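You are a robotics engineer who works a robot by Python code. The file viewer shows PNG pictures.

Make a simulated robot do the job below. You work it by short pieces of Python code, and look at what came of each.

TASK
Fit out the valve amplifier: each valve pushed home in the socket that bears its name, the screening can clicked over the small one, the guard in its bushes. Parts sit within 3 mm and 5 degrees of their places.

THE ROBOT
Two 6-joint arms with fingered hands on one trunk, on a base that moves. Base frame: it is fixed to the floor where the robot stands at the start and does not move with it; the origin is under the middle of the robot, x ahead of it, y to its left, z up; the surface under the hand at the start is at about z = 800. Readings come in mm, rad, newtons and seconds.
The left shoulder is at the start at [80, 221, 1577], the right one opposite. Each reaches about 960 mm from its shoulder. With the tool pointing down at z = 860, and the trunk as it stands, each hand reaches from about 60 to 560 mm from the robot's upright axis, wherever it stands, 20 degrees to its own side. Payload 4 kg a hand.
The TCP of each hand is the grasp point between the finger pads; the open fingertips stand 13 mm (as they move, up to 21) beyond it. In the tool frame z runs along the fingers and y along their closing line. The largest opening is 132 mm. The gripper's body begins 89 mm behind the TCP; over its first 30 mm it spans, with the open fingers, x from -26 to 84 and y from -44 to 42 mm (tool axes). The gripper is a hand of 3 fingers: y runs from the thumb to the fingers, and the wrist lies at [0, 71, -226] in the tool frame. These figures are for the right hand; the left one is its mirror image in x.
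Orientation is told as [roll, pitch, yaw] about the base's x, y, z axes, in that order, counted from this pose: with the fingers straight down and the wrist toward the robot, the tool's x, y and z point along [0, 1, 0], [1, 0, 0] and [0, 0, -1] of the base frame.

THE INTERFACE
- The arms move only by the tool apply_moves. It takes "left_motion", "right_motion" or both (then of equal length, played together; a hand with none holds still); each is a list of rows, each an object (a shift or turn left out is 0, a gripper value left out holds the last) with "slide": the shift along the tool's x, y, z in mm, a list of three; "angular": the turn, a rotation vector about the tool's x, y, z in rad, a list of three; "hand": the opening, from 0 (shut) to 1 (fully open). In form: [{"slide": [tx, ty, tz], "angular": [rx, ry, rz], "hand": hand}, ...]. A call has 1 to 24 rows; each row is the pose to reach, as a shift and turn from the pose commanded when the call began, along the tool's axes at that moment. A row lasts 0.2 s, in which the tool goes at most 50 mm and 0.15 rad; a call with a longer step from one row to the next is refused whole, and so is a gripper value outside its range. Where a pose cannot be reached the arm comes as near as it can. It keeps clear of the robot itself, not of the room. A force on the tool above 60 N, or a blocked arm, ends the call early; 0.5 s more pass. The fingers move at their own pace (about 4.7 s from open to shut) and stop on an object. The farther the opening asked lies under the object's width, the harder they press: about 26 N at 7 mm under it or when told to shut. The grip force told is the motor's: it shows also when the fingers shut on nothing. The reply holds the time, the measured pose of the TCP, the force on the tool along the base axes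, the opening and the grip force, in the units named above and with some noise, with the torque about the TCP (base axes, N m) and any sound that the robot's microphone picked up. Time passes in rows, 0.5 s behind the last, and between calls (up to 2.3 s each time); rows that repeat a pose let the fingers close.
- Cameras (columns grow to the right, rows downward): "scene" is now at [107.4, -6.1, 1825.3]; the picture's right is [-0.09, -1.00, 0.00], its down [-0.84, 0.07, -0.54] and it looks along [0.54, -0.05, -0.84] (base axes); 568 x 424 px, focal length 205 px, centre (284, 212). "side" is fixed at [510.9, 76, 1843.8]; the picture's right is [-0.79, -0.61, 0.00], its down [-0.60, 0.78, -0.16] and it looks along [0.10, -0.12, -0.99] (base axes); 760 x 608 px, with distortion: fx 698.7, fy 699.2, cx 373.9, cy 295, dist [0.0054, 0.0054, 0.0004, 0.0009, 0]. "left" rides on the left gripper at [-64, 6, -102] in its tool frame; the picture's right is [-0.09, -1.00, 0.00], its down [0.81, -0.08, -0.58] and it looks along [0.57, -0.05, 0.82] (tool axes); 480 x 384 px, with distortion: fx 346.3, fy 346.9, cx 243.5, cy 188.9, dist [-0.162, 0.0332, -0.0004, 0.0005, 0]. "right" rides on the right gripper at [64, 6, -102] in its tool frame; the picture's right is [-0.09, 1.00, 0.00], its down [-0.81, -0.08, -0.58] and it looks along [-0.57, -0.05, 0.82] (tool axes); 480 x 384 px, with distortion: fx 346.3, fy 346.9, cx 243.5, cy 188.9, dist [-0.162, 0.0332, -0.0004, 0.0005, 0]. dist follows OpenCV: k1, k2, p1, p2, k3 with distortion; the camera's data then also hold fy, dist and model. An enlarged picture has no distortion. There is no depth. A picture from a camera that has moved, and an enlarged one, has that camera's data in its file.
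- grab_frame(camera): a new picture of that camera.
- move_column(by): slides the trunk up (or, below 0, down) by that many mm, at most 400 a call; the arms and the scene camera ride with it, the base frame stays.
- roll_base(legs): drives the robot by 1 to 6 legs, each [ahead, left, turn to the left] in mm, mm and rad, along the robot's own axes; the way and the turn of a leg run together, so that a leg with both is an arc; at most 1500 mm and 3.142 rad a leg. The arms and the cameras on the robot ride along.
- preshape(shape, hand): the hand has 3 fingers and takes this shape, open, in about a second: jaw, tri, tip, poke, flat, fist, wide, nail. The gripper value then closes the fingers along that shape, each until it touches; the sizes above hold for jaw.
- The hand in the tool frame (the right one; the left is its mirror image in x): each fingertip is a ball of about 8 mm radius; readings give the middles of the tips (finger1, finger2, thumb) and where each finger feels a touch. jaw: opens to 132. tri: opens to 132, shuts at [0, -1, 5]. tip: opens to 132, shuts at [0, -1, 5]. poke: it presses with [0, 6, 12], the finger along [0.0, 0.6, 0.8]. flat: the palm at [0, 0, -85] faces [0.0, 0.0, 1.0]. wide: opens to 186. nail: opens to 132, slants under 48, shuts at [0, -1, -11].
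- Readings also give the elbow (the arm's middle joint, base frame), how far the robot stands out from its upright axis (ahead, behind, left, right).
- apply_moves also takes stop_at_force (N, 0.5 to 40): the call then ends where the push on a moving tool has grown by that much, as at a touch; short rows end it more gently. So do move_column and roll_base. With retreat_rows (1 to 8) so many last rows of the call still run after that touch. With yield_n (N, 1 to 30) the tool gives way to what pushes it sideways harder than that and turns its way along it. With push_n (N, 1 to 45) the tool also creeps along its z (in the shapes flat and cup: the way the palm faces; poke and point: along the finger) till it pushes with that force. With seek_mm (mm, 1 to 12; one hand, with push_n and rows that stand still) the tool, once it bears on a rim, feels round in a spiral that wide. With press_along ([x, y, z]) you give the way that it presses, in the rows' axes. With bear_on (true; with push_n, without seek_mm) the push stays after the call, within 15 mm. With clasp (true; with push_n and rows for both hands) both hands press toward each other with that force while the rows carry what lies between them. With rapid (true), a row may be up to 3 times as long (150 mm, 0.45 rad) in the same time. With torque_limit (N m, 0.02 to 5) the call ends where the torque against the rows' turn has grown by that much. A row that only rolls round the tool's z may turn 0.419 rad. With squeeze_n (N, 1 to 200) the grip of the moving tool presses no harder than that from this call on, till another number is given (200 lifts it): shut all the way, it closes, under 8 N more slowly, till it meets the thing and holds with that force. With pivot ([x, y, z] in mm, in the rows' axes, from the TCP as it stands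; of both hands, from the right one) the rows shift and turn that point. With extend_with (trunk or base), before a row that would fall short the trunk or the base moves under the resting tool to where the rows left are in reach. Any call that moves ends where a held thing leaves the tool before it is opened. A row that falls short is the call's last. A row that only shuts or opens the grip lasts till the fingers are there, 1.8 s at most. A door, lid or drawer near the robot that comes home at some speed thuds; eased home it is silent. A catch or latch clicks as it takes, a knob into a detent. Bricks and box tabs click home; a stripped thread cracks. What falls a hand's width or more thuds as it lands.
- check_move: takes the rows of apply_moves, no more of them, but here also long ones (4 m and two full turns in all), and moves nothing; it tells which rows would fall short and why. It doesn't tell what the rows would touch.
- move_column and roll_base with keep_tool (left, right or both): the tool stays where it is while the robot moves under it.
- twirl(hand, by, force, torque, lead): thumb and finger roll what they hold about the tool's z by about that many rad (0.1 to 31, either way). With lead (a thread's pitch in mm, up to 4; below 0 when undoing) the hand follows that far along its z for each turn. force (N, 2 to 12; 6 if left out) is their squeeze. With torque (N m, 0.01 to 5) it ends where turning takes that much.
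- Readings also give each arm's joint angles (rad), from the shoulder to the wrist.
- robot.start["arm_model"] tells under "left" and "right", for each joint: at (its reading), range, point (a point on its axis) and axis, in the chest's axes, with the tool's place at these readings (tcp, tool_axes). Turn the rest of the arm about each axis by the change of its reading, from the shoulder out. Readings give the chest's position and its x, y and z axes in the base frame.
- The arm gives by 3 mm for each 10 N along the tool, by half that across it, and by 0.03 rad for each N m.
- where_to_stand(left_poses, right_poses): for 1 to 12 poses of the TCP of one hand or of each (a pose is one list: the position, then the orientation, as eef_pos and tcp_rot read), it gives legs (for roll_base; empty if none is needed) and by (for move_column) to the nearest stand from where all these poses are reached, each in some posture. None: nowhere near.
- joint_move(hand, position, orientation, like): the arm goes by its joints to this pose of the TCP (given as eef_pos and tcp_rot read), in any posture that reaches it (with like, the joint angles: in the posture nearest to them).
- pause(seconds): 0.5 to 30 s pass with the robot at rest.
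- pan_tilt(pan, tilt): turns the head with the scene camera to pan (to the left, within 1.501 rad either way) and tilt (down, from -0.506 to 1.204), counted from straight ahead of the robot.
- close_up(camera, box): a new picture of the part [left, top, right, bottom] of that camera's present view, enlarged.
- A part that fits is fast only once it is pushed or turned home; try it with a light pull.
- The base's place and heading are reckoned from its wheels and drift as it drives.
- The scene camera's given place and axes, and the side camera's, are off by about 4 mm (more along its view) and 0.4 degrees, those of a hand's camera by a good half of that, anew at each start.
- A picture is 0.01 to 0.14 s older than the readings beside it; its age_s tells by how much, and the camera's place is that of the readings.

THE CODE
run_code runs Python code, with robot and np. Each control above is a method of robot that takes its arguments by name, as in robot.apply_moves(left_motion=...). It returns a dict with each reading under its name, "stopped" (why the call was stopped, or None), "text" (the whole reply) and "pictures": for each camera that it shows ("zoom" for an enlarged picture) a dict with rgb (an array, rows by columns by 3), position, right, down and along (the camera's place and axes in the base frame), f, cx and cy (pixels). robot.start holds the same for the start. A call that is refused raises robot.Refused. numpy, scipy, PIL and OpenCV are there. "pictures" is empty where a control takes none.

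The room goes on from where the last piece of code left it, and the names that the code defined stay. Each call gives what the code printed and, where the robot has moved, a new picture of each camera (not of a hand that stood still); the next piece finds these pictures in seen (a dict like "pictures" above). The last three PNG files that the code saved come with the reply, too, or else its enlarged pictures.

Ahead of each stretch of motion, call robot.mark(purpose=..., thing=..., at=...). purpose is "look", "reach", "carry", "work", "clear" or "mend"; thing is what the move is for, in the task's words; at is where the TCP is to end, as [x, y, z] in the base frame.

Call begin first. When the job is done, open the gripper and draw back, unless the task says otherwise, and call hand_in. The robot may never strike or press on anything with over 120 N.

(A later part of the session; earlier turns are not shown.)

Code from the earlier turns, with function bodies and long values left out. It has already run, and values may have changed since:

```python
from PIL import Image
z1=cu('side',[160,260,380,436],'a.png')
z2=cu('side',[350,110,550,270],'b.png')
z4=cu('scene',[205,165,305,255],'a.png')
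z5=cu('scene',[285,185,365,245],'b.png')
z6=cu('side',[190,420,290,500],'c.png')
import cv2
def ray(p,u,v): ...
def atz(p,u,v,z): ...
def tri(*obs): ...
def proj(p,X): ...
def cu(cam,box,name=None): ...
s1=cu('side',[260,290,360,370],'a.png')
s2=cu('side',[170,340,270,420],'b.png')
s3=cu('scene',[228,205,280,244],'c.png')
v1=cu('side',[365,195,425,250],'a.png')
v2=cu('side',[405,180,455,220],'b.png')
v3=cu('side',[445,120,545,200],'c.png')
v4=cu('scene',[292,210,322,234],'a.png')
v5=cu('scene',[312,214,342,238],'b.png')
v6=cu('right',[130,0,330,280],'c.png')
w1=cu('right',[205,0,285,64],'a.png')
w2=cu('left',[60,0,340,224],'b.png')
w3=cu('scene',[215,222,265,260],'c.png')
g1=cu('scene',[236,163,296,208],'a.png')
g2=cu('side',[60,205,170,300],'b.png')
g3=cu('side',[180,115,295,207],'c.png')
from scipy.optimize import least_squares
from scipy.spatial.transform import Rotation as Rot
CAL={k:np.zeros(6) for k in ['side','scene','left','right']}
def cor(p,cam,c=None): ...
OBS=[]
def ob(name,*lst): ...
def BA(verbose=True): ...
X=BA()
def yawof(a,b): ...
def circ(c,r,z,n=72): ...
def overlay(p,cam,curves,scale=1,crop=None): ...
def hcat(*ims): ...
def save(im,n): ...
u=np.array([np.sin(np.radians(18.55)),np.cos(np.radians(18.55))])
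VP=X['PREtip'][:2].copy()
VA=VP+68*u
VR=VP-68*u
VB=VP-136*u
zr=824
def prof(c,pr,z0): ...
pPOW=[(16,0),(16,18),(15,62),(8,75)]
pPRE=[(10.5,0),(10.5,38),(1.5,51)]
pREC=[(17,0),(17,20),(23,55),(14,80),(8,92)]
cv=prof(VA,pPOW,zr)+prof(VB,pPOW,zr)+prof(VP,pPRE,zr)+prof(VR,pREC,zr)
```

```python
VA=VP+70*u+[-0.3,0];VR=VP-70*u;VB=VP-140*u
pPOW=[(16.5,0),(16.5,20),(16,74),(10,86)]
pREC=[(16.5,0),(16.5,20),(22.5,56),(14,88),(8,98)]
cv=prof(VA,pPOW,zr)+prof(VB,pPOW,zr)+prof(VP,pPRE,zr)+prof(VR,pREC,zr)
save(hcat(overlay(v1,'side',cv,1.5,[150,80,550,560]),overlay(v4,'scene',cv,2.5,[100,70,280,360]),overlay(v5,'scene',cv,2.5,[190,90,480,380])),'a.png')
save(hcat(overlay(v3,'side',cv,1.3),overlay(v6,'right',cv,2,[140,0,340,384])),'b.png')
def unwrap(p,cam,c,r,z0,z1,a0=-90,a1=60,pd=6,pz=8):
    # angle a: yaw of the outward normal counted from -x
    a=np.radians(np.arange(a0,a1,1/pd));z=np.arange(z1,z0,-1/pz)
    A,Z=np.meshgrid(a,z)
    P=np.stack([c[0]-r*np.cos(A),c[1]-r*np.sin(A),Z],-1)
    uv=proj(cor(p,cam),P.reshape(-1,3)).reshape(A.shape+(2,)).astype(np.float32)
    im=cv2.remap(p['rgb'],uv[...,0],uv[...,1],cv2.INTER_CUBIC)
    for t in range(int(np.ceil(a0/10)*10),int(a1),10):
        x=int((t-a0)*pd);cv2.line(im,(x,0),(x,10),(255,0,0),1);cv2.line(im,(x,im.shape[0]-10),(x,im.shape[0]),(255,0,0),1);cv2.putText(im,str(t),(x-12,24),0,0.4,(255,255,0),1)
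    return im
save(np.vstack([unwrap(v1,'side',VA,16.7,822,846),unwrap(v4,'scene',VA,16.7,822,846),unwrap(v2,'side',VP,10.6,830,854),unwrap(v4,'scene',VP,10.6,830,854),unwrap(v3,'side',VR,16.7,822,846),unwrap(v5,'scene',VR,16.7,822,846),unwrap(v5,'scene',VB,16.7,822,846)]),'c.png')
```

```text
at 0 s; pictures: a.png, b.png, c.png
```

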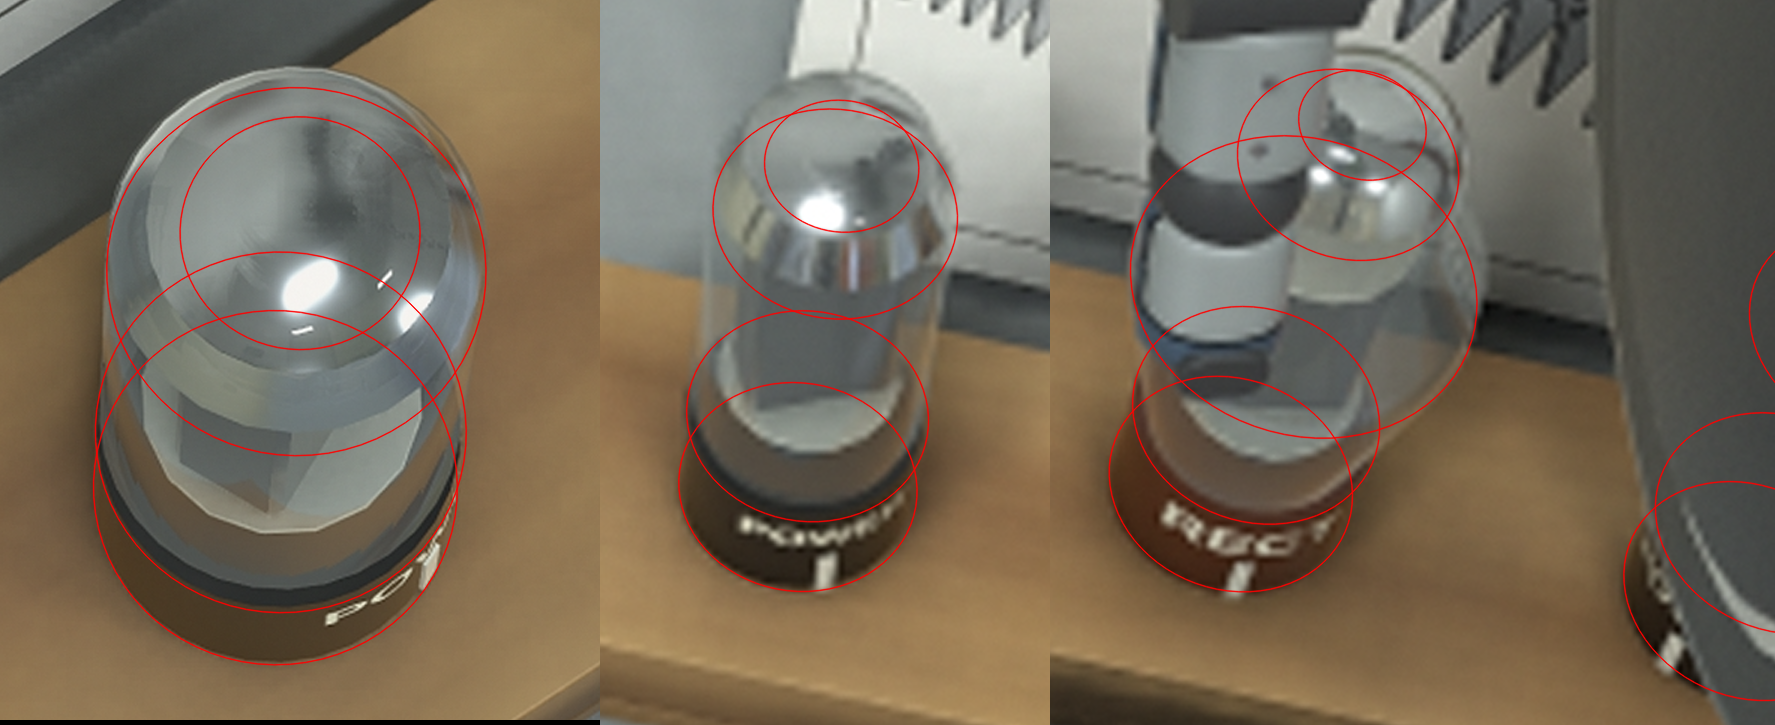

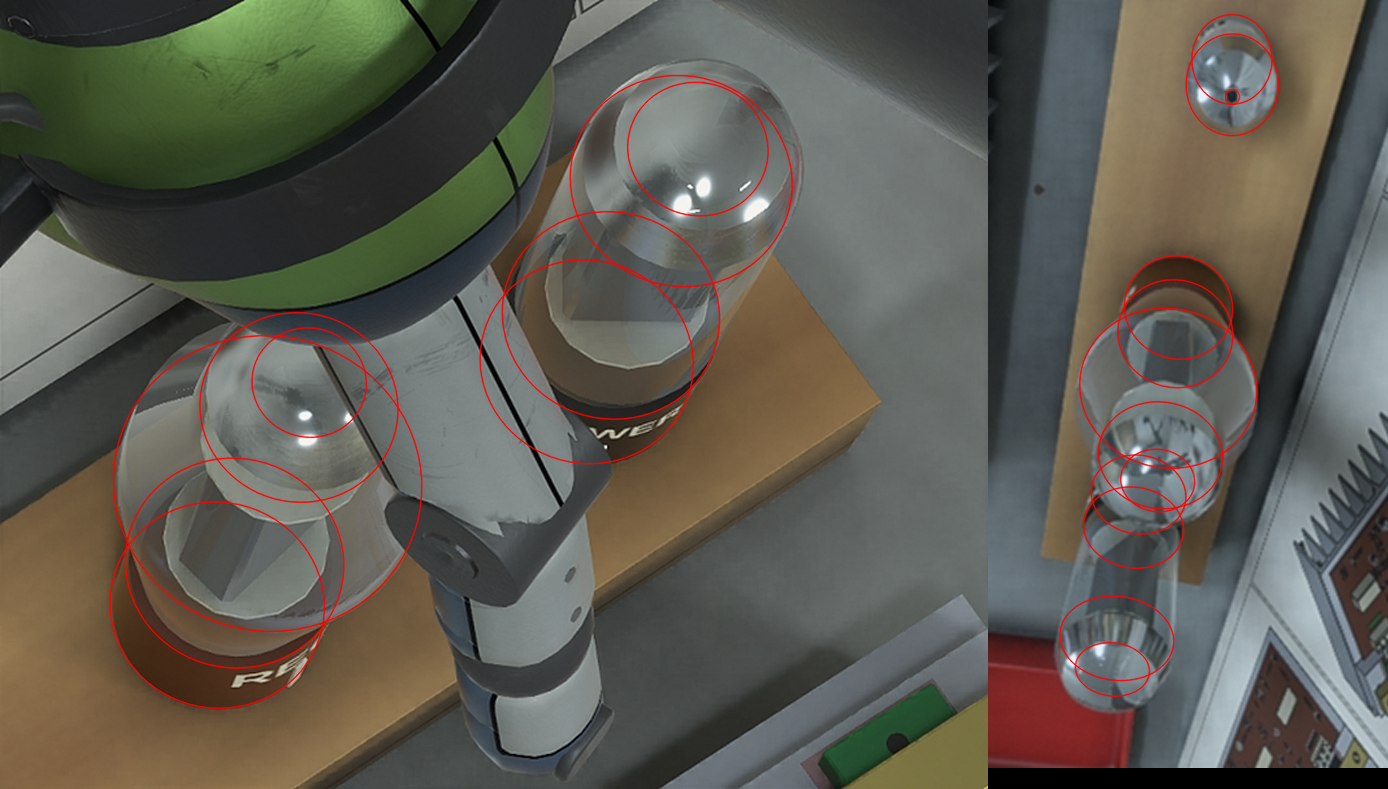

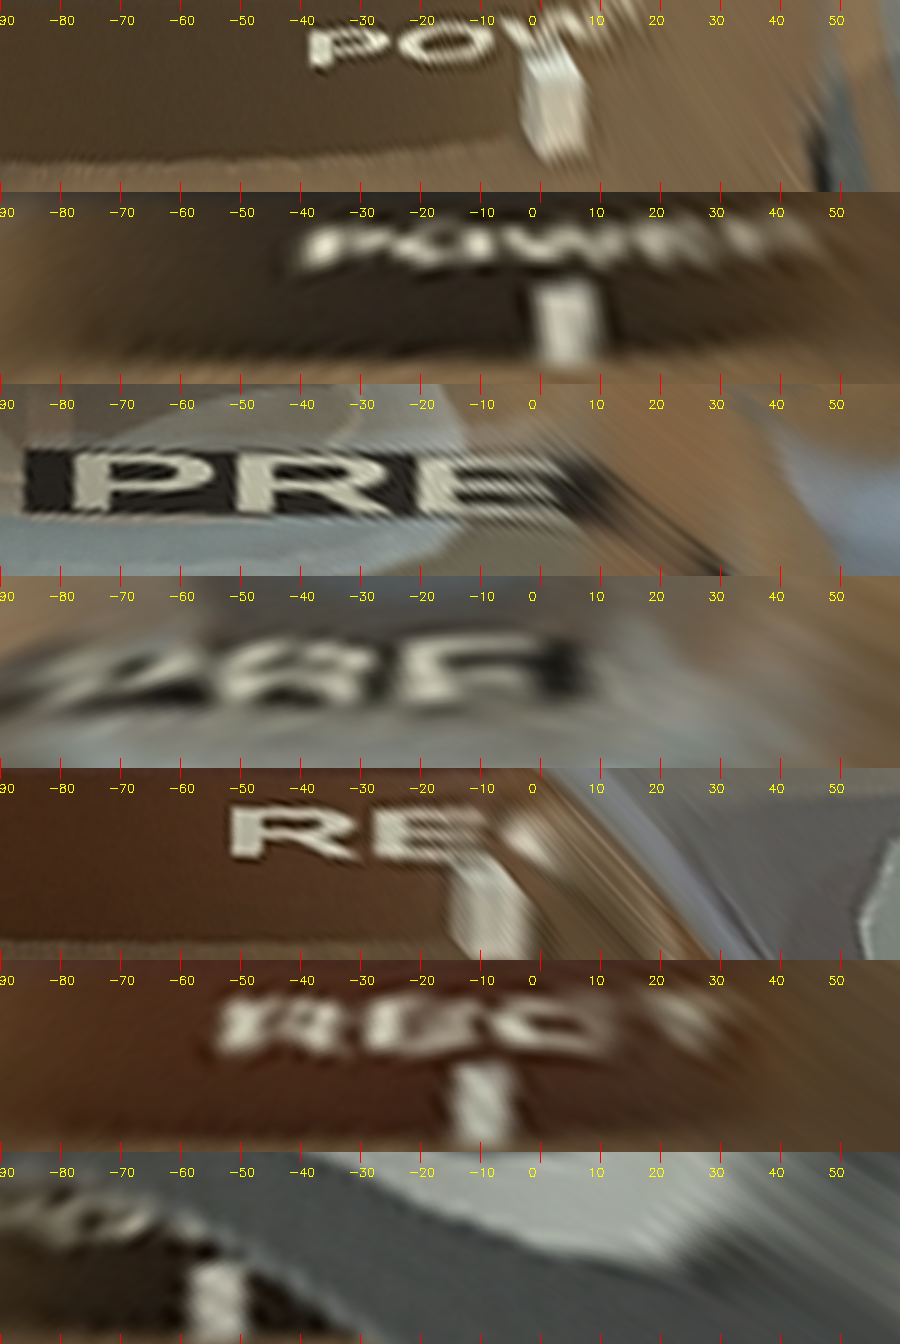

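```python
S0=robot.start['pictures']['side'];C0=robot.start['pictures']['scene']
def T(*obs): return tri(*[(cor(p,c),u_,v_) for c,p,u_,v_ in obs])
print('poster TL',T(('side',S0,294,50),('scene',z4,538,14)),'BL',T(('side',z2,54,389),('scene',z5,111,251)))
for n,p,c,k in [('P2',s1,(446,253.5),(482.3,318.5)),('PRE',s1,(180.5,409),(208.5,460)),('P1',s2,(588,182),(623.7,247.5))]:
    a=atz(cor(p,'side'),*c,X[n][2]);b=atz(cor(p,'side'),*k,X[n][2]);d=a-b;print(n,np.degrees(np.arctan2(d[1],d[0])),np.linalg.norm(d))
print('table edge',[atz(cor(S0,'side'),*q,802).round() for q in [(262,487),(400,398),(640,238),(58,258),(298,112)]])
print('base estop',T(('side',S0,489,528),('scene',C0,262,337)))
print('legs',[atz(cor(C0,'scene'),*q,0).round() for q in [(227,296),(245,275),(333,300),(345,290)]])
print('chassis corner',T(('side',z1,727,259),('scene',s3,517,347)),'transformer',T(('side',z1,279,54),('scene',g1,263,363)))
AM=robot.start['arm_model']
R00=np.array([[0,1,0],[1,0,0],[0,0,-1.]]).T
def Rof(rpy): return Rot.from_euler('xyz',rpy).as_matrix()@R00
def rpyof(R): return Rot.from_matrix(R@R00.T).as_euler('xyz')
def Ry(deg): return Rof([0,0,np.radians(deg)])
def fk(h,q,pts=False):
    m=AM[h];R=np.eye(3);t=np.zeros(3);P=[]
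    for i in range(7):
        a=np.array(m['axis'][i]);p=np.array(m['point'][i]);P.append(R@p+t)
        if not a.any(): continue
        Ri=Rot.from_rotvec(a/np.linalg.norm(a)*(q[i]-m['at'][i])).as_matrix()
        t=t+R@(p-Ri@p);R=R@Ri
    o=(R@np.array(m['tcp'])+t,R@np.array(m['tool_axes']).T)
    return o+(P,) if pts else o
IDX=[0,1,3,4,5,6]
def ik(h,p,R,q0,base=(0,0,0),dz=0):
    Rb=Rot.from_euler('z',base[2]).as_matrix();Rc=Rb@np.array(robot.start['chest axes']).T
    pc=np.array([base[0],base[1],dz])+Rb@np.array([6.2,0,1576.4])
    pl=Rc.T@(np.array(p)-pc);Rl=Rc.T@R
    rg=np.array(AM[h]['range'])[IDX]
    def f(x):
        q=np.zeros(7);q[IDX]=x;a,b=fk(h,q)
        return np.concatenate([a-pl,300*Rot.from_matrix(b@Rl.T).as_rotvec()])
    s=least_squares(f,np.clip(np.array(q0)[IDX],rg[:,0]+1e-3,rg[:,1]-1e-3),bounds=(rg[:,0],rg[:,1]),max_nfev=40)
    q=np.zeros(7);q[IDX]=s.x;return q,np.linalg.norm(s.fun)
q=robot.start['right_joint angles']
for y in range(0,181,20):
    q,e=ik('right',[623-y*0.6,-235,985],Ry(y),q);print(y,q.round(2),round(e,1))
```

```text
poster TL (array([ 842.5, -197.6, 1065.5]), [1.0, 1.0]) BL (array([ 707.9, -154.7,  771.6]), [0.9, 0.9])
P2 -22.986363669280493 13.932014940466535
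PRE -22.94306293690109 10.894094615953252
P1 -22.656999433545028 13.816532381641702
table edge [array([570., 267., 802.]), array([488.,  44., 802.]), array([ 343., -372.,  802.]), array([1029.,  193.,  802.]), array([ 885., -214.,  802.])]
base estop (array([153.5, 134.3, 264.2]), [1.9, 1.9])
legs [array([479., 443.,   0.]), array([641., 295.,   0.]), array([ 370., -433.,    0.]), array([ 439., -552.,    0.])]
chassis corner (array([575.8,  -0.2, 852.1]), [0.8, 0.8]) transformer (array([759.5,  47.9, 918.8]), [0.5, 0.5])
0 [ 0.02  0.81  0.    0.48 -0.02 -1.98 -0.02] 0.0
20 [-0.02  0.73  0.    0.62 -0.23 -2.01 -0.36] 4.9
40 [-0.05  0.59  0.    0.87 -0.44 -2.01 -0.72] 2.1
60 [-0.09  0.47  0.    1.07 -0.6  -1.92 -1.06] 0.0
80 [-0.11  0.36  0.    1.24 -0.68 -1.77 -1.37] 0.0
100 [-0.12  0.25  0.    1.39 -0.7  -1.59 -1.66] 0.0
120 [-0.11  0.15  0.    1.53 -0.64 -1.39 -1.96] 0.0
140 [-0.08  0.06  0.    1.63 -0.5  -1.21 -2.3 ] 0.0
160 [-0.03 -0.    0.    1.71 -0.27 -1.06 -2.71] 0.0
180 [-0.04 -0.05  0.    1.76 -0.12 -1.   -3.  ] 30.9
at 0 s; pictures: none, as the robot has not moved
```

```python
r1=cu('right',[160,82,300,194]);save(cv2.resize(r1['rgb'],None,fx=2,fy=2,interpolation=cv2.INTER_CUBIC),'a.png')
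f1=cu('scene',[190,225,390,375]);save(cv2.resize(f1['rgb'],None,fx=2,fy=2,interpolation=cv2.INTER_CUBIC),'b.png')
f2=cu('scene',[20,120,240,285]);save(cv2.resize(f2['rgb'],None,fx=2,fy=2,interpolation=cv2.INTER_CUBIC),'c.png')
```

```text
at 0 s; pictures: a.png, b.png, c.png
```

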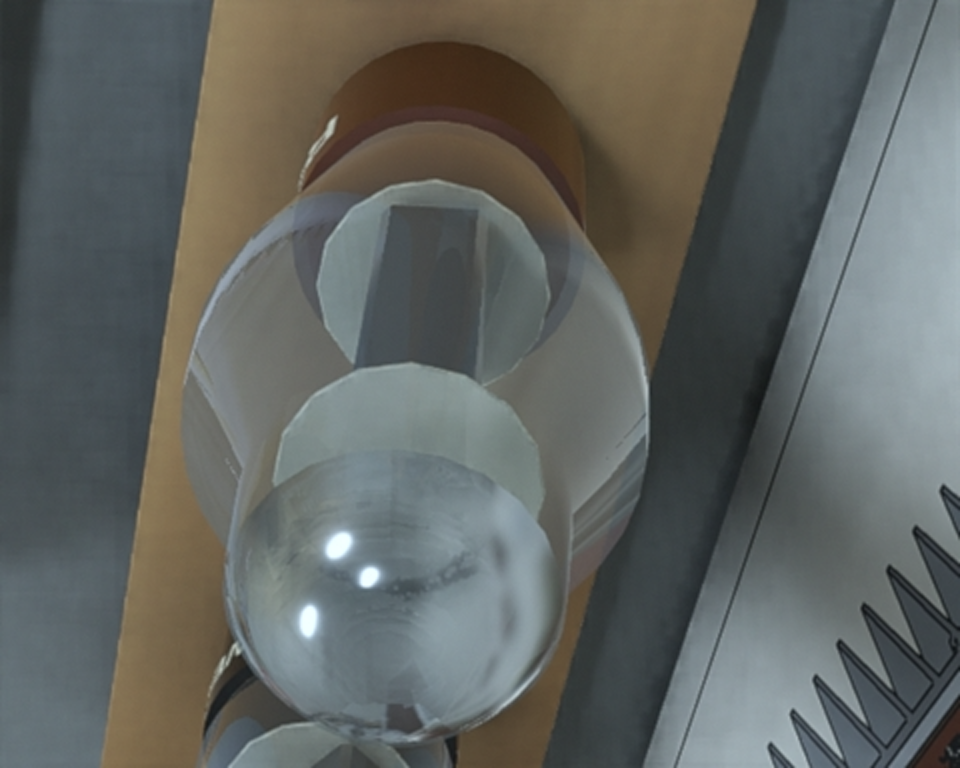

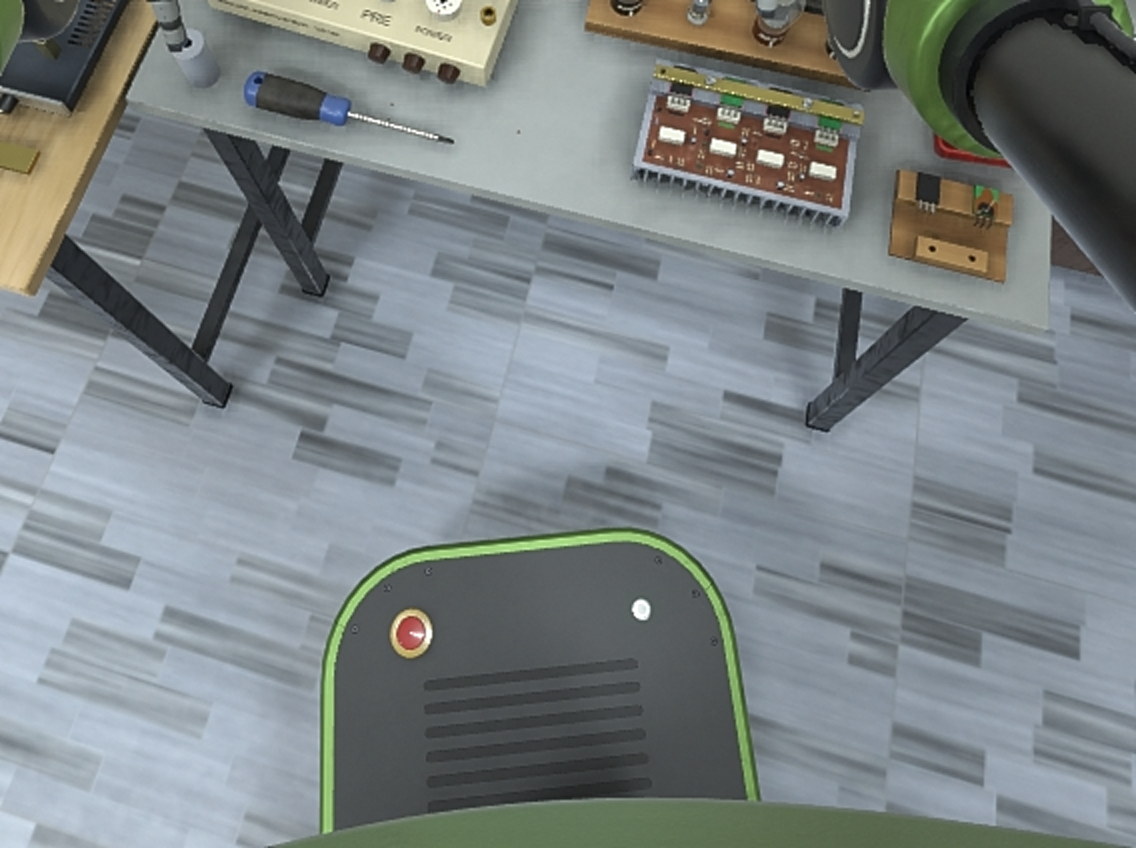

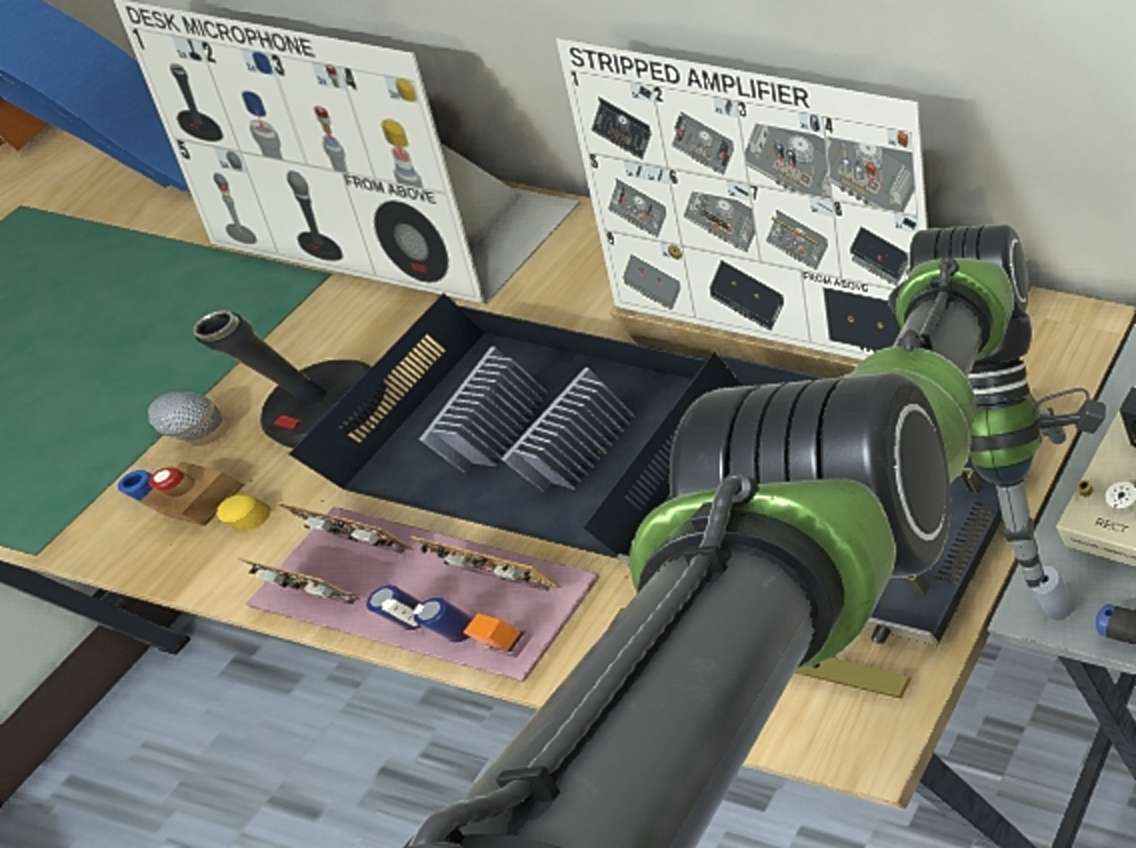

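```python
F1=cor(f1,'scene')
print('feet',[atz(F1,a/2,b/2,0).round() for a,b in [(226,406),(326,296),(806,428)]])
print('base',[atz(F1,a/2,b/2,235).round() for a,b in [(322,680),(350,590),(420,548),(625,528),(700,560),(735,630)]])
print('wood table corner',atz(F1,17,147,802).round())
pREC=[(16.5,0),(16.5,22),(22.5,60),(15,80),(14.5,92),(8,102)]
save(overlay(r1,'right',prof(VR,pREC,zr),2),'a.png')
G=(X['gBL']+X['gBR']+X['gFL']+X['gFR'])/4;print(G)
q0=[0,0,0,1.6,-0.5,-1.2,-2.3]
poses={'RECTpick':([*VR,905],140),'RECTup':([*VR,1020],140),'RECTpl':([*X['RECT'][:2],950],128),'RECTpl up':([*X['RECT'][:2],1000],128),
'PREpick':([*VP,855],125),'PREpl':([*X['PRE'][:2],895],140),'A':([*VA,880],160),'Aup':([*VA,1000],160),'Apl':([*X['P1'][:2],925],134),'B':([*VB,880],115),'Bup':([*VB,1000],115),'Bpl':([*X['P2'][:2],925],145),
'can':([618,270,850],157),'canup':([618,270,1030],157),'canpl':([*X['PRE'][:2],900],157),'guard':([*G[:2],962],162),'guardup':([*G[:2],1080],162),'guardup2':([780,80,1150],160),'guardup3':([676,114,1150],157),'guardpl':([676,114,1010],157)}
for base,dz in [((190,0,0),-140),((230,20,0),-80),((230,20,0),0)]:
    print(base,dz)
    for k,(p,y) in poses.items():
        q,e=ik('right',p,Ry(y),q0,base,dz);print('  ',k,q.round(2),round(e,1),(fk('right',q,True)[2][3]+[base[0],base[1],1576+dz]).round())
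```

```text
feet [array([471., 421.,   0.]), array([619., 275.,   0.]), array([ 366., -425.,    0.])]
base [array([117., 240., 235.]), array([204., 208., 235.]), array([241., 123., 235.]), array([ 240., -126.,  235.]), array([ 198., -212.,  235.]), array([ 123., -241.,  235.])]
wood table corner [419. 404. 802.]
[902.48438024  28.19418501 937.92244826]
(190, 0, 0) -140
   RECTpick [ 0.04 -0.25  0.    2.13 -0.42 -1.32 -2.49] 0.0 [ 208. -219. 1064.]
   RECTup [ 0.04 -0.13  0.    2.38 -0.41 -1.66 -2.64] 0.0 [ 256. -221. 1060.]
   RECTpl [-0.87  0.71  0.    0.97 -0.7  -1.79 -1.48] 0.0 [ 440.  -12. 1177.]
   RECTpl up [-0.87  0.72  0.    1.09 -0.72 -1.89 -1.57] 0.0 [ 442.  -10. 1180.]
   PREpick [-0.21 -0.15  0.    1.9  -0.64 -1.46 -1.99] 0.0 [ 245. -225. 1060.]
   PREpl [-0.8   0.3   0.    1.47 -0.7  -1.68 -1.75] 0.0 [ 367. -115. 1090.]
   A [-0.31 -0.14  0.    1.95 -0.43 -1.26 -2.46] 0.0 [ 253. -225. 1060.]
   Aup [-0.31 -0.03  0.    2.21 -0.41 -1.6  -2.61] 0.0 [ 290. -213. 1061.]
   Apl [-0.84  0.48  0.    1.28 -0.71 -1.77 -1.64] 0.0 [ 404.  -66. 1123.]
   B [ 0.2  -0.24  0.    2.05 -0.55 -1.37 -2.22] 0.0 [ 213. -210. 1063.]
   Bup [ 0.2  -0.14  0.    2.32 -0.55 -1.7  -2.42] 0.0 [ 252. -218. 1060.]
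   Bpl [-0.75  0.16  0.    1.75 -0.69 -1.7  -1.95] 0.0 [ 335. -155. 1072.]
   can [-1.07  0.65  0.    0.78 -0.71 -1.4  -1.55] 0.0 [ 388.    5. 1162.]
   canup [-1.07  0.66  0.    1.3  -0.72 -1.8  -1.89] 0.0 [ 389.    7. 1163.]
   canpl [-0.79  0.25  0.    1.56 -0.64 -1.52 -2.01] 0.0 [ 355. -130. 1082.]
   guard [-0.45  0.75  0.    0.93 -0.5  -1.18 -2.31] 0.0 [ 520.  -99. 1188.]
   guardup [-0.45  0.81  0.    1.17 -0.46 -1.45 -2.45] 0.0 [ 533.  -92. 1206.]
   guardup2 [-0.63  0.7   0.    1.6  -0.58 -1.82 -2.45] 0.0 [ 483.  -61. 1175.]
   guardup3 [-0.82  0.59  0.    1.82 -0.73 -2.01 -2.38] 0.0 [ 430.  -45. 1147.]
   guardpl [-0.82  0.4   0.    1.68 -0.66 -1.74 -2.15] 0.0 [ 388.  -90. 1105.]
(230, 20, 0) -80
   RECTpick [ 0.12 -0.38  0.    2.05 -0.4  -1.09 -2.49] 0.0 [ 204. -188. 1133.]
   RECTup [ 0.12 -0.32  0.    2.35 -0.36 -1.42 -2.63] 0.0 [ 224. -191. 1128.]
   RECTpl [-0.9   0.57  0.    1.04 -0.69 -1.75 -1.41] 0.0 [ 449.  -18. 1201.]
   RECTpl up [-0.9   0.57  0.    1.19 -0.71 -1.87 -1.51] 0.0 [ 449.  -18. 1201.]
   PREpick [-0.18 -0.26  0.    1.82 -0.65 -1.28 -1.9 ] 0.0 [ 245. -212. 1124.]
   PREpl [-0.84  0.18  0.    1.46 -0.7  -1.6  -1.64] 0.0 [ 375. -124. 1135.]
   A [-0.29 -0.26  0.    1.89 -0.45 -1.08 -2.4 ] 0.0 [ 248. -218. 1124.]
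   Aup [-0.29 -0.22  0.    2.21 -0.4  -1.41 -2.55] 0.0 [ 263. -214. 1122.]
   Apl [-0.87  0.35  0.    1.31 -0.7  -1.71 -1.55] 0.0 [ 411.  -74. 1158.]
   B [ 0.31 -0.34  0.    1.95 -0.54 -1.15 -2.21] 0.0 [ 220. -174. 1130.]
   Bup [ 0.31 -0.3   0.    2.27 -0.49 -1.47 -2.39] 0.0 [ 233. -178. 1127.]
   Bpl [-0.79  0.02  0.    1.74 -0.69 -1.61 -1.83] 0.0 [ 338. -169. 1122.]
   can [-1.12  0.57  0.    0.74 -0.72 -1.34 -1.44] 0.0 [ 408.   10. 1202.]
   canup [-1.12  0.51  0.    1.36 -0.71 -1.77 -1.81] 0.0 [ 400.   -6. 1189.]
   canpl [-0.83  0.12  0.    1.55 -0.66 -1.43 -1.9 ] 0.0 [ 362. -140. 1129.]
   guard [-0.45  0.58  0.    1.05 -0.51 -1.14 -2.28] 0.0 [ 520.  -98. 1205.]
   guardup [-0.45  0.63  0.    1.32 -0.46 -1.42 -2.44] 0.0 [ 531.  -93. 1216.]
   guardup2 [-0.65  0.51  0.    1.74 -0.59 -1.79 -2.41] 0.0 [ 478.  -70. 1189.]
   guardup3 [-0.85  0.4   0.    1.93 -0.72 -1.96 -2.3 ] 0.0 [ 426.  -64. 1167.]
   guardpl [-0.85  0.24  0.    1.72 -0.66 -1.68 -2.06] 0.0 [ 388. -107. 1141.]
(230, 20, 0) 0
   RECTpick [ 0.12 -0.35  0.    1.79 -0.47 -0.89 -2.37] 0.0 [ 213. -189. 1211.]
   RECTup [ 0.12 -0.37  0.    2.15 -0.39 -1.19 -2.53] 0.0 [ 205. -188. 1213.]
   RECTpl [-0.9   0.64  0.    0.67 -0.68 -1.52 -1.22] 0.0 [ 463.   -1. 1300.]
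   RECTpl up [-0.9   0.58  0.    0.93 -0.68 -1.68 -1.35] 0.0 [ 452.  -15. 1284.]
   PREpick [-0.18 -0.21  0.    1.53 -0.71 -1.1  -1.74] 0.0 [ 264. -208. 1202.]
   PREpl [-0.84  0.22  0.    1.18 -0.71 -1.41 -1.48] 0.0 [ 384. -113. 1219.]
   A [-0.29 -0.22  0.    1.62 -0.52 -0.88 -2.27] 0.0 [ 261. -214. 1202.]
   Aup [-0.29 -0.26  0.    2.   -0.43 -1.19 -2.45] 0.0 [ 248. -218. 1204.]
   Apl [-0.87  0.39  0.    1.01 -0.7  -1.51 -1.38] 0.0 [ 420.  -64. 1245.]
   B [ 0.31 -0.3   0.    1.68 -0.61 -0.96 -2.07] 0.0 [ 234. -178. 1207.]
   Bup [ 0.31 -0.34  0.    2.07 -0.52 -1.25 -2.27] 0.0 [ 220. -173. 1210.]
   Bpl [-0.79  0.03  0.    1.5  -0.69 -1.43 -1.68] 0.0 [ 340. -167. 1203.]
   can [-1.11  0.73  0.    0.21 -0.83 -1.03 -1.15] 22.7 [ 428.   48. 1322.]
   canup [-1.12  0.49  0.    1.16 -0.7  -1.6  -1.67] 0.0 [ 397.  -12. 1264.]
   canpl [-0.83  0.15  0.    1.28 -0.69 -1.24 -1.74] 0.0 [ 369. -132. 1212.]
   guard [-0.45  0.65  0.    0.69 -0.6  -0.9  -2.11] 0.0 [ 537.  -90. 1302.]
   guardup [-0.45  0.58  0.    1.16 -0.49 -1.24 -2.34] 0.0 [ 520.  -98. 1286.]
   guardup2 [-0.65  0.42  0.    1.64 -0.57 -1.62 -2.3 ] 0.0 [ 454.  -89. 1249.]
   guardup3 [-0.85  0.29  0.    1.83 -0.68 -1.8  -2.16] 0.0 [ 401.  -92. 1229.]
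   guardpl [-0.85  0.2   0.    1.53 -0.66 -1.5  -1.92] 0.0 [ 379. -116. 1217.]
at 0 s; pictures: a.png
```

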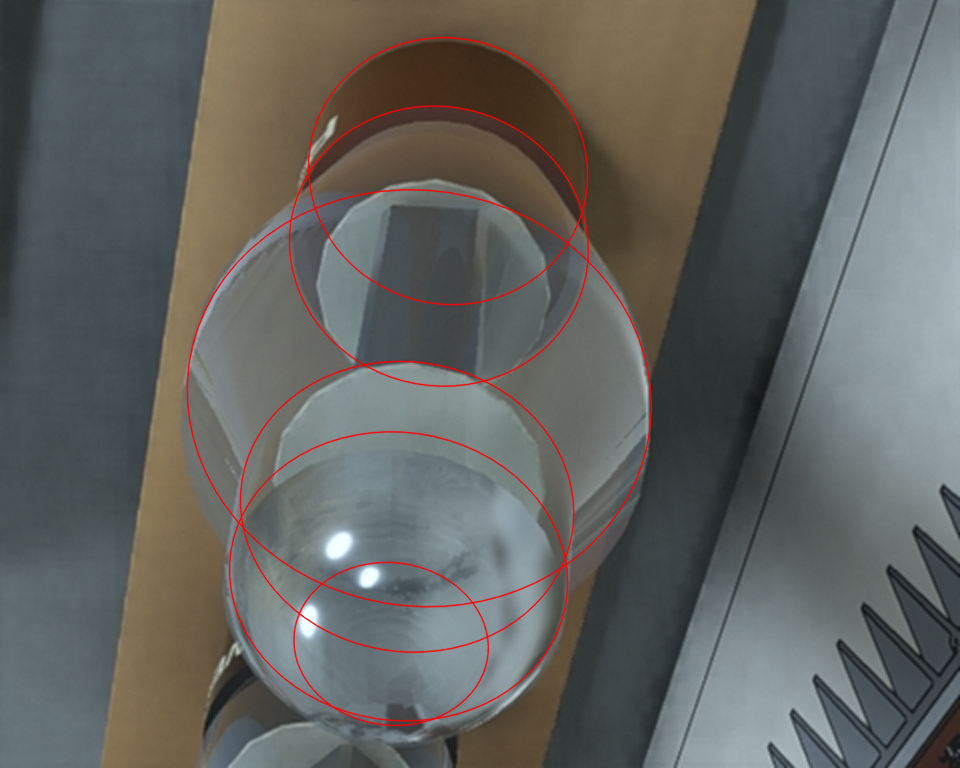

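```python
from scipy.interpolate import CubicSpline, PchipInterpolator
last=robot.start
def pose(h='right',r=None):
    r=r or last;return np.array(r[h+'_eef_pos'],float),Rof(r[h+'_tcp_rot'])
def row(p0,R0,p,R,hand=None):
    d={'slide':[float(a) for a in R0.T@(np.array(p)-p0)],'angular':[float(a) for a in Rot.from_matrix(R0.T@R).as_rotvec()]}
    if hand is not None: d['hand']=float(hand)
    return d
def ease(n,ramp=0.25):
    t=(np.arange(n)+0.5)/n;v=np.minimum(1,np.minimum(t,1-t)/ramp+0.12);return np.cumsum(v)/v.sum()
def chaikin(P,k=4):
    P=np.array(P,float)
    for _ in range(k):
        if len(P)<3: break
        Q=[P[0]]
        for i in range(len(P)-1):
            if i>0: Q.append(.75*P[i]+.25*P[i+1])
            if i<len(P)-2: Q.append(.25*P[i]+.75*P[i+1])
        P=np.array(Q+[P[-1]])
    return P
def path(h,wps,R1,hand=None,step=40,n=None,fr=None,start=None):
    # wps: positions (corners are rounded); fr: share of the turn done at each waypoint
    p0,R0=start or pose(h);P=np.vstack([p0]+[np.array(w,float) for w in wps])
    rv=Rot.from_matrix(R0.T@R1).as_rotvec();ang=np.linalg.norm(rv)
    if fr is None:
        s=np.r_[0,np.cumsum(np.linalg.norm(np.diff(P,axis=0),axis=1))]+np.arange(len(P))*1e-6;f=s/s[-1]
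    else: f=np.r_[0,fr]
    Q=chaikin(np.c_[P,f])
    ds=np.maximum(np.linalg.norm(np.diff(Q[:,:3],axis=0),axis=1)/step,np.abs(np.diff(Q[:,3]))*ang/0.14)+1e-9
    s=np.r_[0,np.cumsum(ds)]
    if n is None:
        n=2
        while np.diff(np.r_[0,ease(n)]).max()*s[-1]>1: n+=1
    pts=np.stack([np.interp(ease(n)*s[-1],s,Q[:,j]) for j in range(4)],1)
    global PTS;PTS=pts
    return [row(p0,R0,q[:3],R0@Rot.from_rotvec(rv*q[3]).as_matrix(),hand) for q in pts]
def show(r,h='right'):
    global last;last=r
    print('t',r['time'],'stopped',r['stopped'],'| pos',r[h+'_eef_pos'],'rot',np.degrees(r[h+'_tcp_rot']).round(2),'F',r[h+'_contact_force'],'M',r[h+'_moment'],'gap',r[h+'_finger_gap'],'grip',r[h+'_grip_force'])
    for k in r:
        if k not in robot.start: print('  ',k,r[k])
    known=tuple(robot.start.keys())
    for l in r['text'].split('\n'):
        if not l.startswith(known) and not l.startswith(tuple(r.keys())): print('  >',l)
rr=path('right',[[*VR,992]],Ry(140),hand=0.38)
ll=path('left',[[390,470,1020]],Ry(100),n=len(rr))
print(len(rr));print(robot.check_move(left_motion=ll,right_motion=rr)['text'])
q=robot.start['left_joint angles']
for t in PTS[::3]:
    q,e=ik('left',t[:3],Ry(100*t[3]),q);print(t.round(2),q.round(2),round(e,1))
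```

```text
22
left hand would fall short: row 3, 4, 5, 6, 7, 8, 9, 10, 11, 12, 13, 14, 15, 16, 17, 18, 19, 20, 21, 22 (row 3: joint 5 at its end (1 is at the shoulder); short by 7.0 mm and 0.035 rad; no clear posture reaches the last pose from here; it does with the base -71.0 mm ahead and 71.0 to the left; it does with the tool turned by [0.209, -0.157, 0.0] rad about the base axes; with extend_with the robot looks for a place from which the rows are in reach)
left fingertips at the last pose, as now bent (base frame): [[385.0, 546.0, 1017.0], [361.0, 542.0, 1017.0], [399.0, 397.0, 1018.0]]
right fingertips at the last pose, as now bent (base frame): [[538.0, -239.0, 988.0], [553.0, -220.0, 988.0], [659.0, -325.0, 990.0]]
[633.47 247.87 985.42   0.01] [ 0.05  0.94  0.    0.21 -0.02 -1.85 -0.02] 2.2
[609.54 269.71 988.82   0.11] [ 0.1   1.01  0.    0.03  0.06 -1.77  0.08] 12.4
[568.74 306.93 994.61   0.27] [ 0.21  1.    0.    0.03  0.17 -1.79  0.24] 40.5
[ 527.09  344.93 1000.53    0.44] [ 0.34  0.98  0.    0.03  0.28 -1.8   0.39] 67.8
[ 485.43  382.94 1006.44    0.61] [ 0.48  0.96  0.    0.03  0.37 -1.79  0.53] 92.7
[ 443.77  420.94 1012.36    0.78] [ 0.63  0.95  0.    0.03  0.45 -1.77  0.65] 114.4
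[ 406.36  455.07 1017.68    0.93] [ 0.77  0.94  0.    0.03  0.52 -1.74  0.75] 130.4
[ 390.  470. 1020.    1.] [ 0.83  0.94  0.    0.03  0.54 -1.73  0.8 ] 136.4
at 0 s; pictures: scene, side
```

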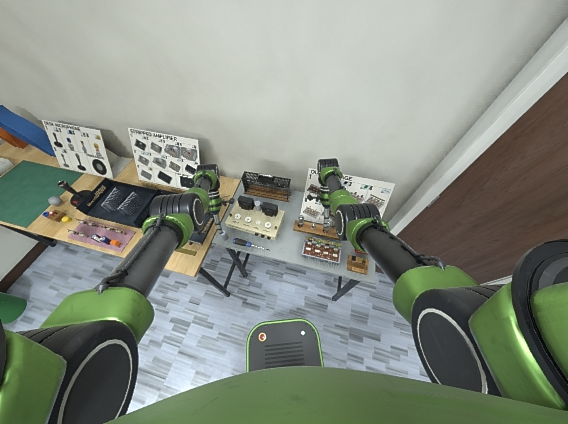

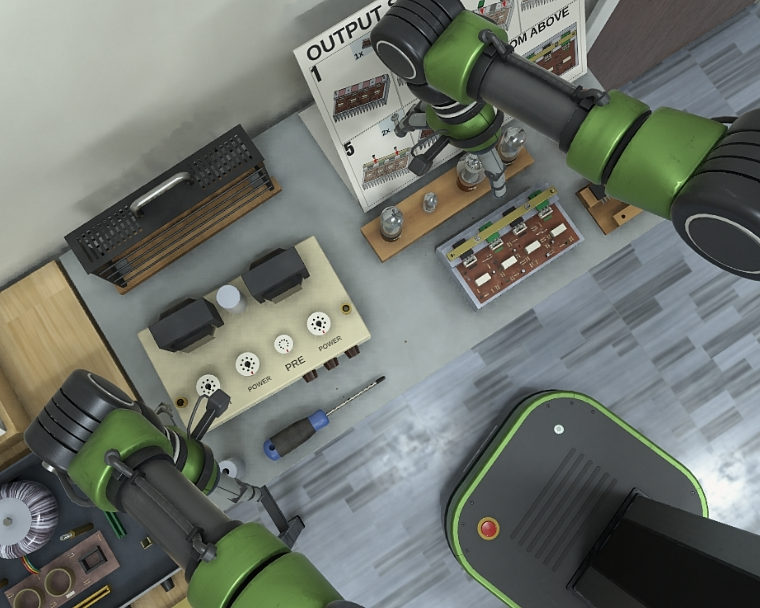

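```python
def fkw(h,q,r=None):
    r=r or last;Rc=np.array(r['chest axes']).T;a,b=fk(h,q);return Rc@a+r['chest position'],Rot.from_matrix(Rc@b).as_matrix()
qa=np.array(robot.start['left_joint angles']);qb=np.array([0.6,0.05,0,1.3,0,-1.8,0])
pa,Ra=fkw('left',qa);ll=[]
for s in ease(len(rr)):
    p,R=fkw('left',qa+(qb-qa)*s);ll.append(row(pa,Ra,p,R));print(p.round(),np.degrees(rpyof(R)).round())
print(robot.check_move(left_motion=ll,right_motion=rr)['text'])
```

```text
[631. 249. 984.] [-0. -0.  0.]
[629. 256. 979.] [ 0. -1.  1.]
[625. 265. 971.] [ 0. -1.  2.]
[619. 278. 962.] [ 0. -2.  4.]
[611. 293. 950.] [ 0. -3.  6.]
[601. 308. 938.] [ 0. -3.  8.]
[590. 323. 927.] [ 0. -4.  9.]
[578. 337. 917.] [ 0. -5. 11.]
[565. 350. 907.] [ 0. -6. 13.]
[552. 362. 898.] [ 0. -6. 15.]
[537. 374. 890.] [ 0. -7. 17.]
[522. 384. 882.] [ 0. -8. 19.]
[505. 393. 876.] [ 0. -9. 21.]
[489. 402. 870.] [  0. -10.  23.]
[472. 409. 866.] [  0. -10.  25.]
[454. 415. 862.] [  0. -11.  27.]
[436. 420. 859.] [  0. -12.  29.]
[420. 424. 857.] [  0. -13.  31.]
[406. 427. 856.] [  0. -13.  32.]
[396. 428. 856.] [  0. -14.  33.]
[388. 429. 856.] [  0. -14.  34.]
[385. 429. 856.] [  0. -14.  34.]
every row is in reach
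left fingertips at the last pose, as now bent (base frame): [[451.0, 461.0, 870.0], [437.0, 481.0, 870.0], [325.0, 389.0, 835.0]]
right fingertips at the last pose, as now bent (base frame): [[538.0, -239.0, 988.0], [553.0, -220.0, 988.0], [659.0, -325.0, 990.0]]
at 0 s; pictures: scene, side
```

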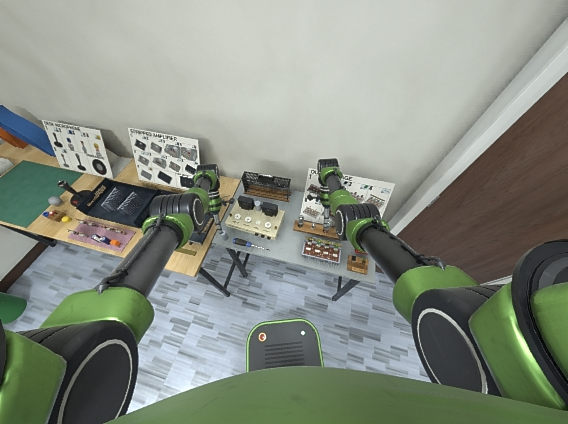

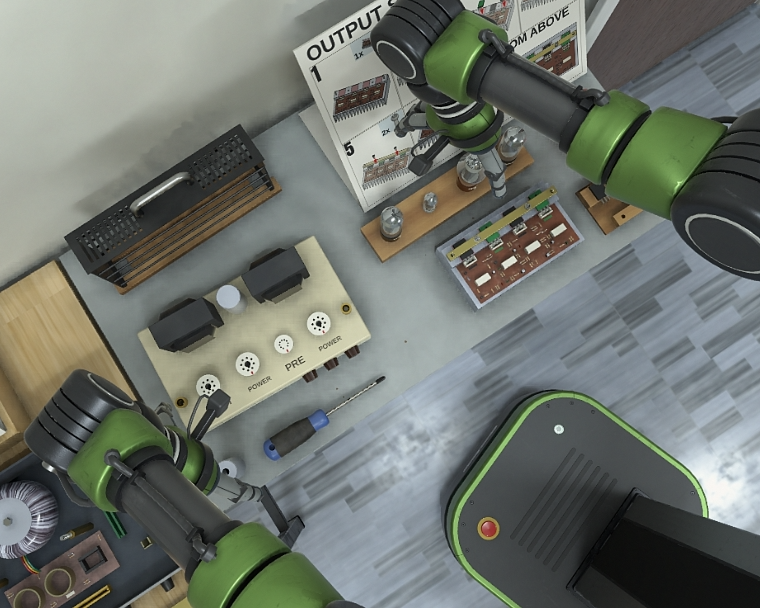

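```python
qb=np.array([0.75,-0.1,0,1.97,0,-1.8,0]);ll=[];zs=[]
for s in ease(len(rr)):
    q=qa+(qb-qa)*s;q[3]+=0.1*np.sin(np.pi*s)
    p,R=fkw('left',q);ll.append(row(pa,Ra,p,R));zs.append(p[2])
print(np.round(zs),p.round(),np.degrees(rpyof(R)).round())
c=robot.check_move(left_motion=ll,right_motion=rr)['text'];print(c)
if c.startswith('every row') and min(zs)>965:
    robot.mark(purpose='reach',thing='RECT valve',at=[float(VR[0]),float(VR[1]),992])
    r=robot.apply_moves(left_motion=ll,right_motion=rr);show(r);print(r['text'])
```

```text
[ 986.  984.  982.  980.  979.  979.  980.  983.  986.  990.  995. 1000. 1005. 1010. 1016. 1022. 1029. 1036. 1042. 1047. 1051. 1053.] [ 405.  524. 1053.] [  0. -44.  43.]
every row is in reach
left fingertips at the last pose, as now bent (base frame): [[455.0, 554.0, 1102.0], [438.0, 571.0, 1102.0], [367.0, 489.0, 999.0]]
right fingertips at the last pose, as now bent (base frame): [[538.0, -239.0, 988.0], [553.0, -220.0, 988.0], [659.0, -325.0, 990.0]]
t 5.7 stopped None | pos [601.9, -276.7, 994.1] rot [  0.06   0.11 139.97] F [0.0, 0.2, -1.0] M [-0.03, 0.0, 0.03] gap 50.5 grip 0.0
   left joints allow a turn about the tool's z of [2.967, -2.967]
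   right joints allow a turn about the tool's z of [1.745, -0.349]
time: 5.7
left_eef_pos: [405.8, 523.9, 1053.2]
left_tcp_rot: [0.001, -0.769, 0.748]
left_contact_force: [0.6, 0.7, 0.2]
left_moment: [0.02, 0.0, -0.03]
left_finger_gap: 132.0
left_grip_force: 0.1
left_shape: jaw
left_fingertips: [[-12.3, 73.9, 5.4], [11.4, 74.6, 5.1], [-0.2, -74.7, 4.2]]
left_joint angles: [0.754, -0.101, 0.0, 1.979, -0.002, -1.806, -0.005]
left_elbow: [80.0, 221.4, 1200.8]
right_eef_pos: [601.9, -276.7, 994.1]
right_tcp_rot: [0.001, 0.002, 2.443]
right_contact_force: [0.0, 0.2, -1.0]
right_moment: [-0.03, 0.0, 0.03]
right_finger_gap: 50.5
right_grip_force: 0.0
right_shape: jaw
right_fingertips: [[11.9, 33.2, 5.4], [-12.2, 33.6, 4.7], [0.2, -34.0, 3.5]]
right_joint angles: [0.023, 0.227, 0.0, 1.456, -0.459, -1.143, -2.391]
right_elbow: [198.6, -225.6, 1219.5]
left joints allow a turn about the tool's z of: [2.967, -2.967]
right joints allow a turn about the tool's z of: [1.745, -0.349]
trunk travel left (down, up): [-829.0, 11.0]
robot x, y, heading: [-0.3, -2.8, -0.003]
stands out: [664.0, 290.0, 585.0, 347.0]
chest position: [2.8, 1.3, 1577.2]
chest axes: [[1.0, 0.0, -0.0019], [0.0, 1.0, -0.0003], [0.0019, 0.0003, 1.0]]
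head pan, tilt: [-0.087, 0.997]
at 6 s; pictures: scene, right, left, side
```

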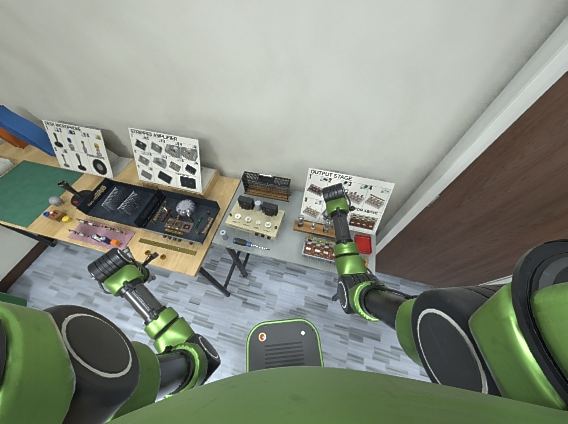

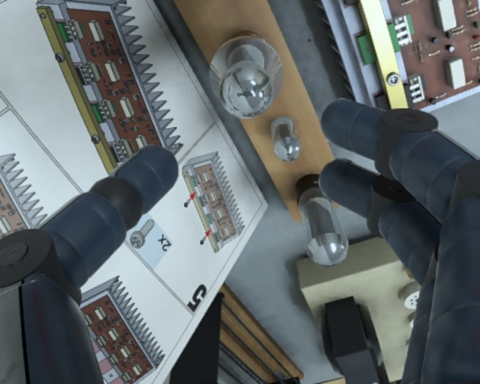

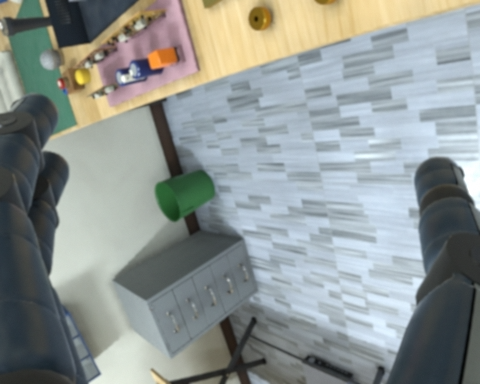

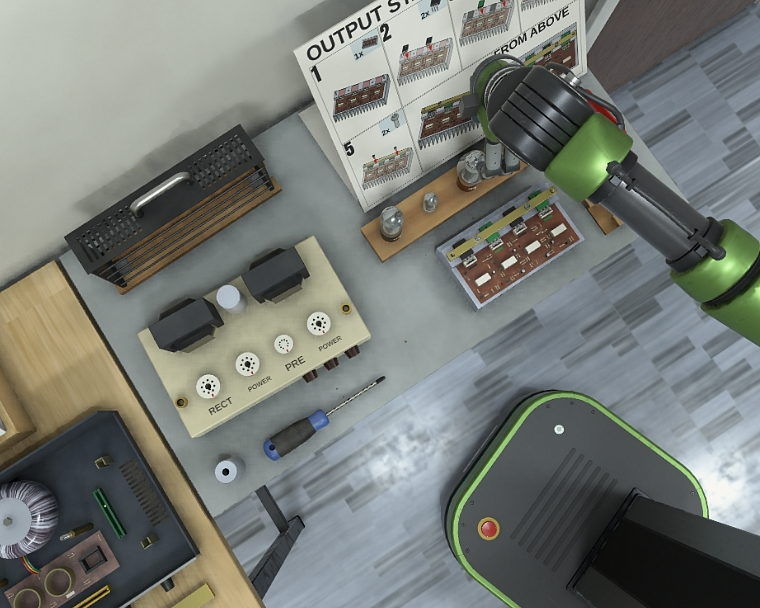

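```python
def up(p,s=2): return cv2.resize(p['rgb'],None,fx=s,fy=s,interpolation=cv2.INTER_CUBIC)
R1p=seen['right'];S1=seen['side'];C1=seen['scene']
h1=cu('right',[190,20,410,196]);h2=cu('right',[160,140,360,300]);h3=cu('right',[20,0,240,176])
sp=cu('side',[335,70,515,214]);sp2=cu('side',[355,160,505,280]);sa=cu('side',[130,230,380,440]);sc=cu('side',[195,440,265,496])
so=cu('side',[430,180,600,316]);sr=cu('side',[165,350,265,430])
cp=cu('scene',[290,160,400,243]);ca=cu('scene',[215,190,295,250])
save(hcat(up(h1),up(h2)),'a.png');save(hcat(sp['rgb'],sp2['rgb']),'b.png');save(hcat(sc['rgb'],sr['rgb']),'c.png')
```

```text
at 6 s; pictures: a.png, b.png, c.png
```

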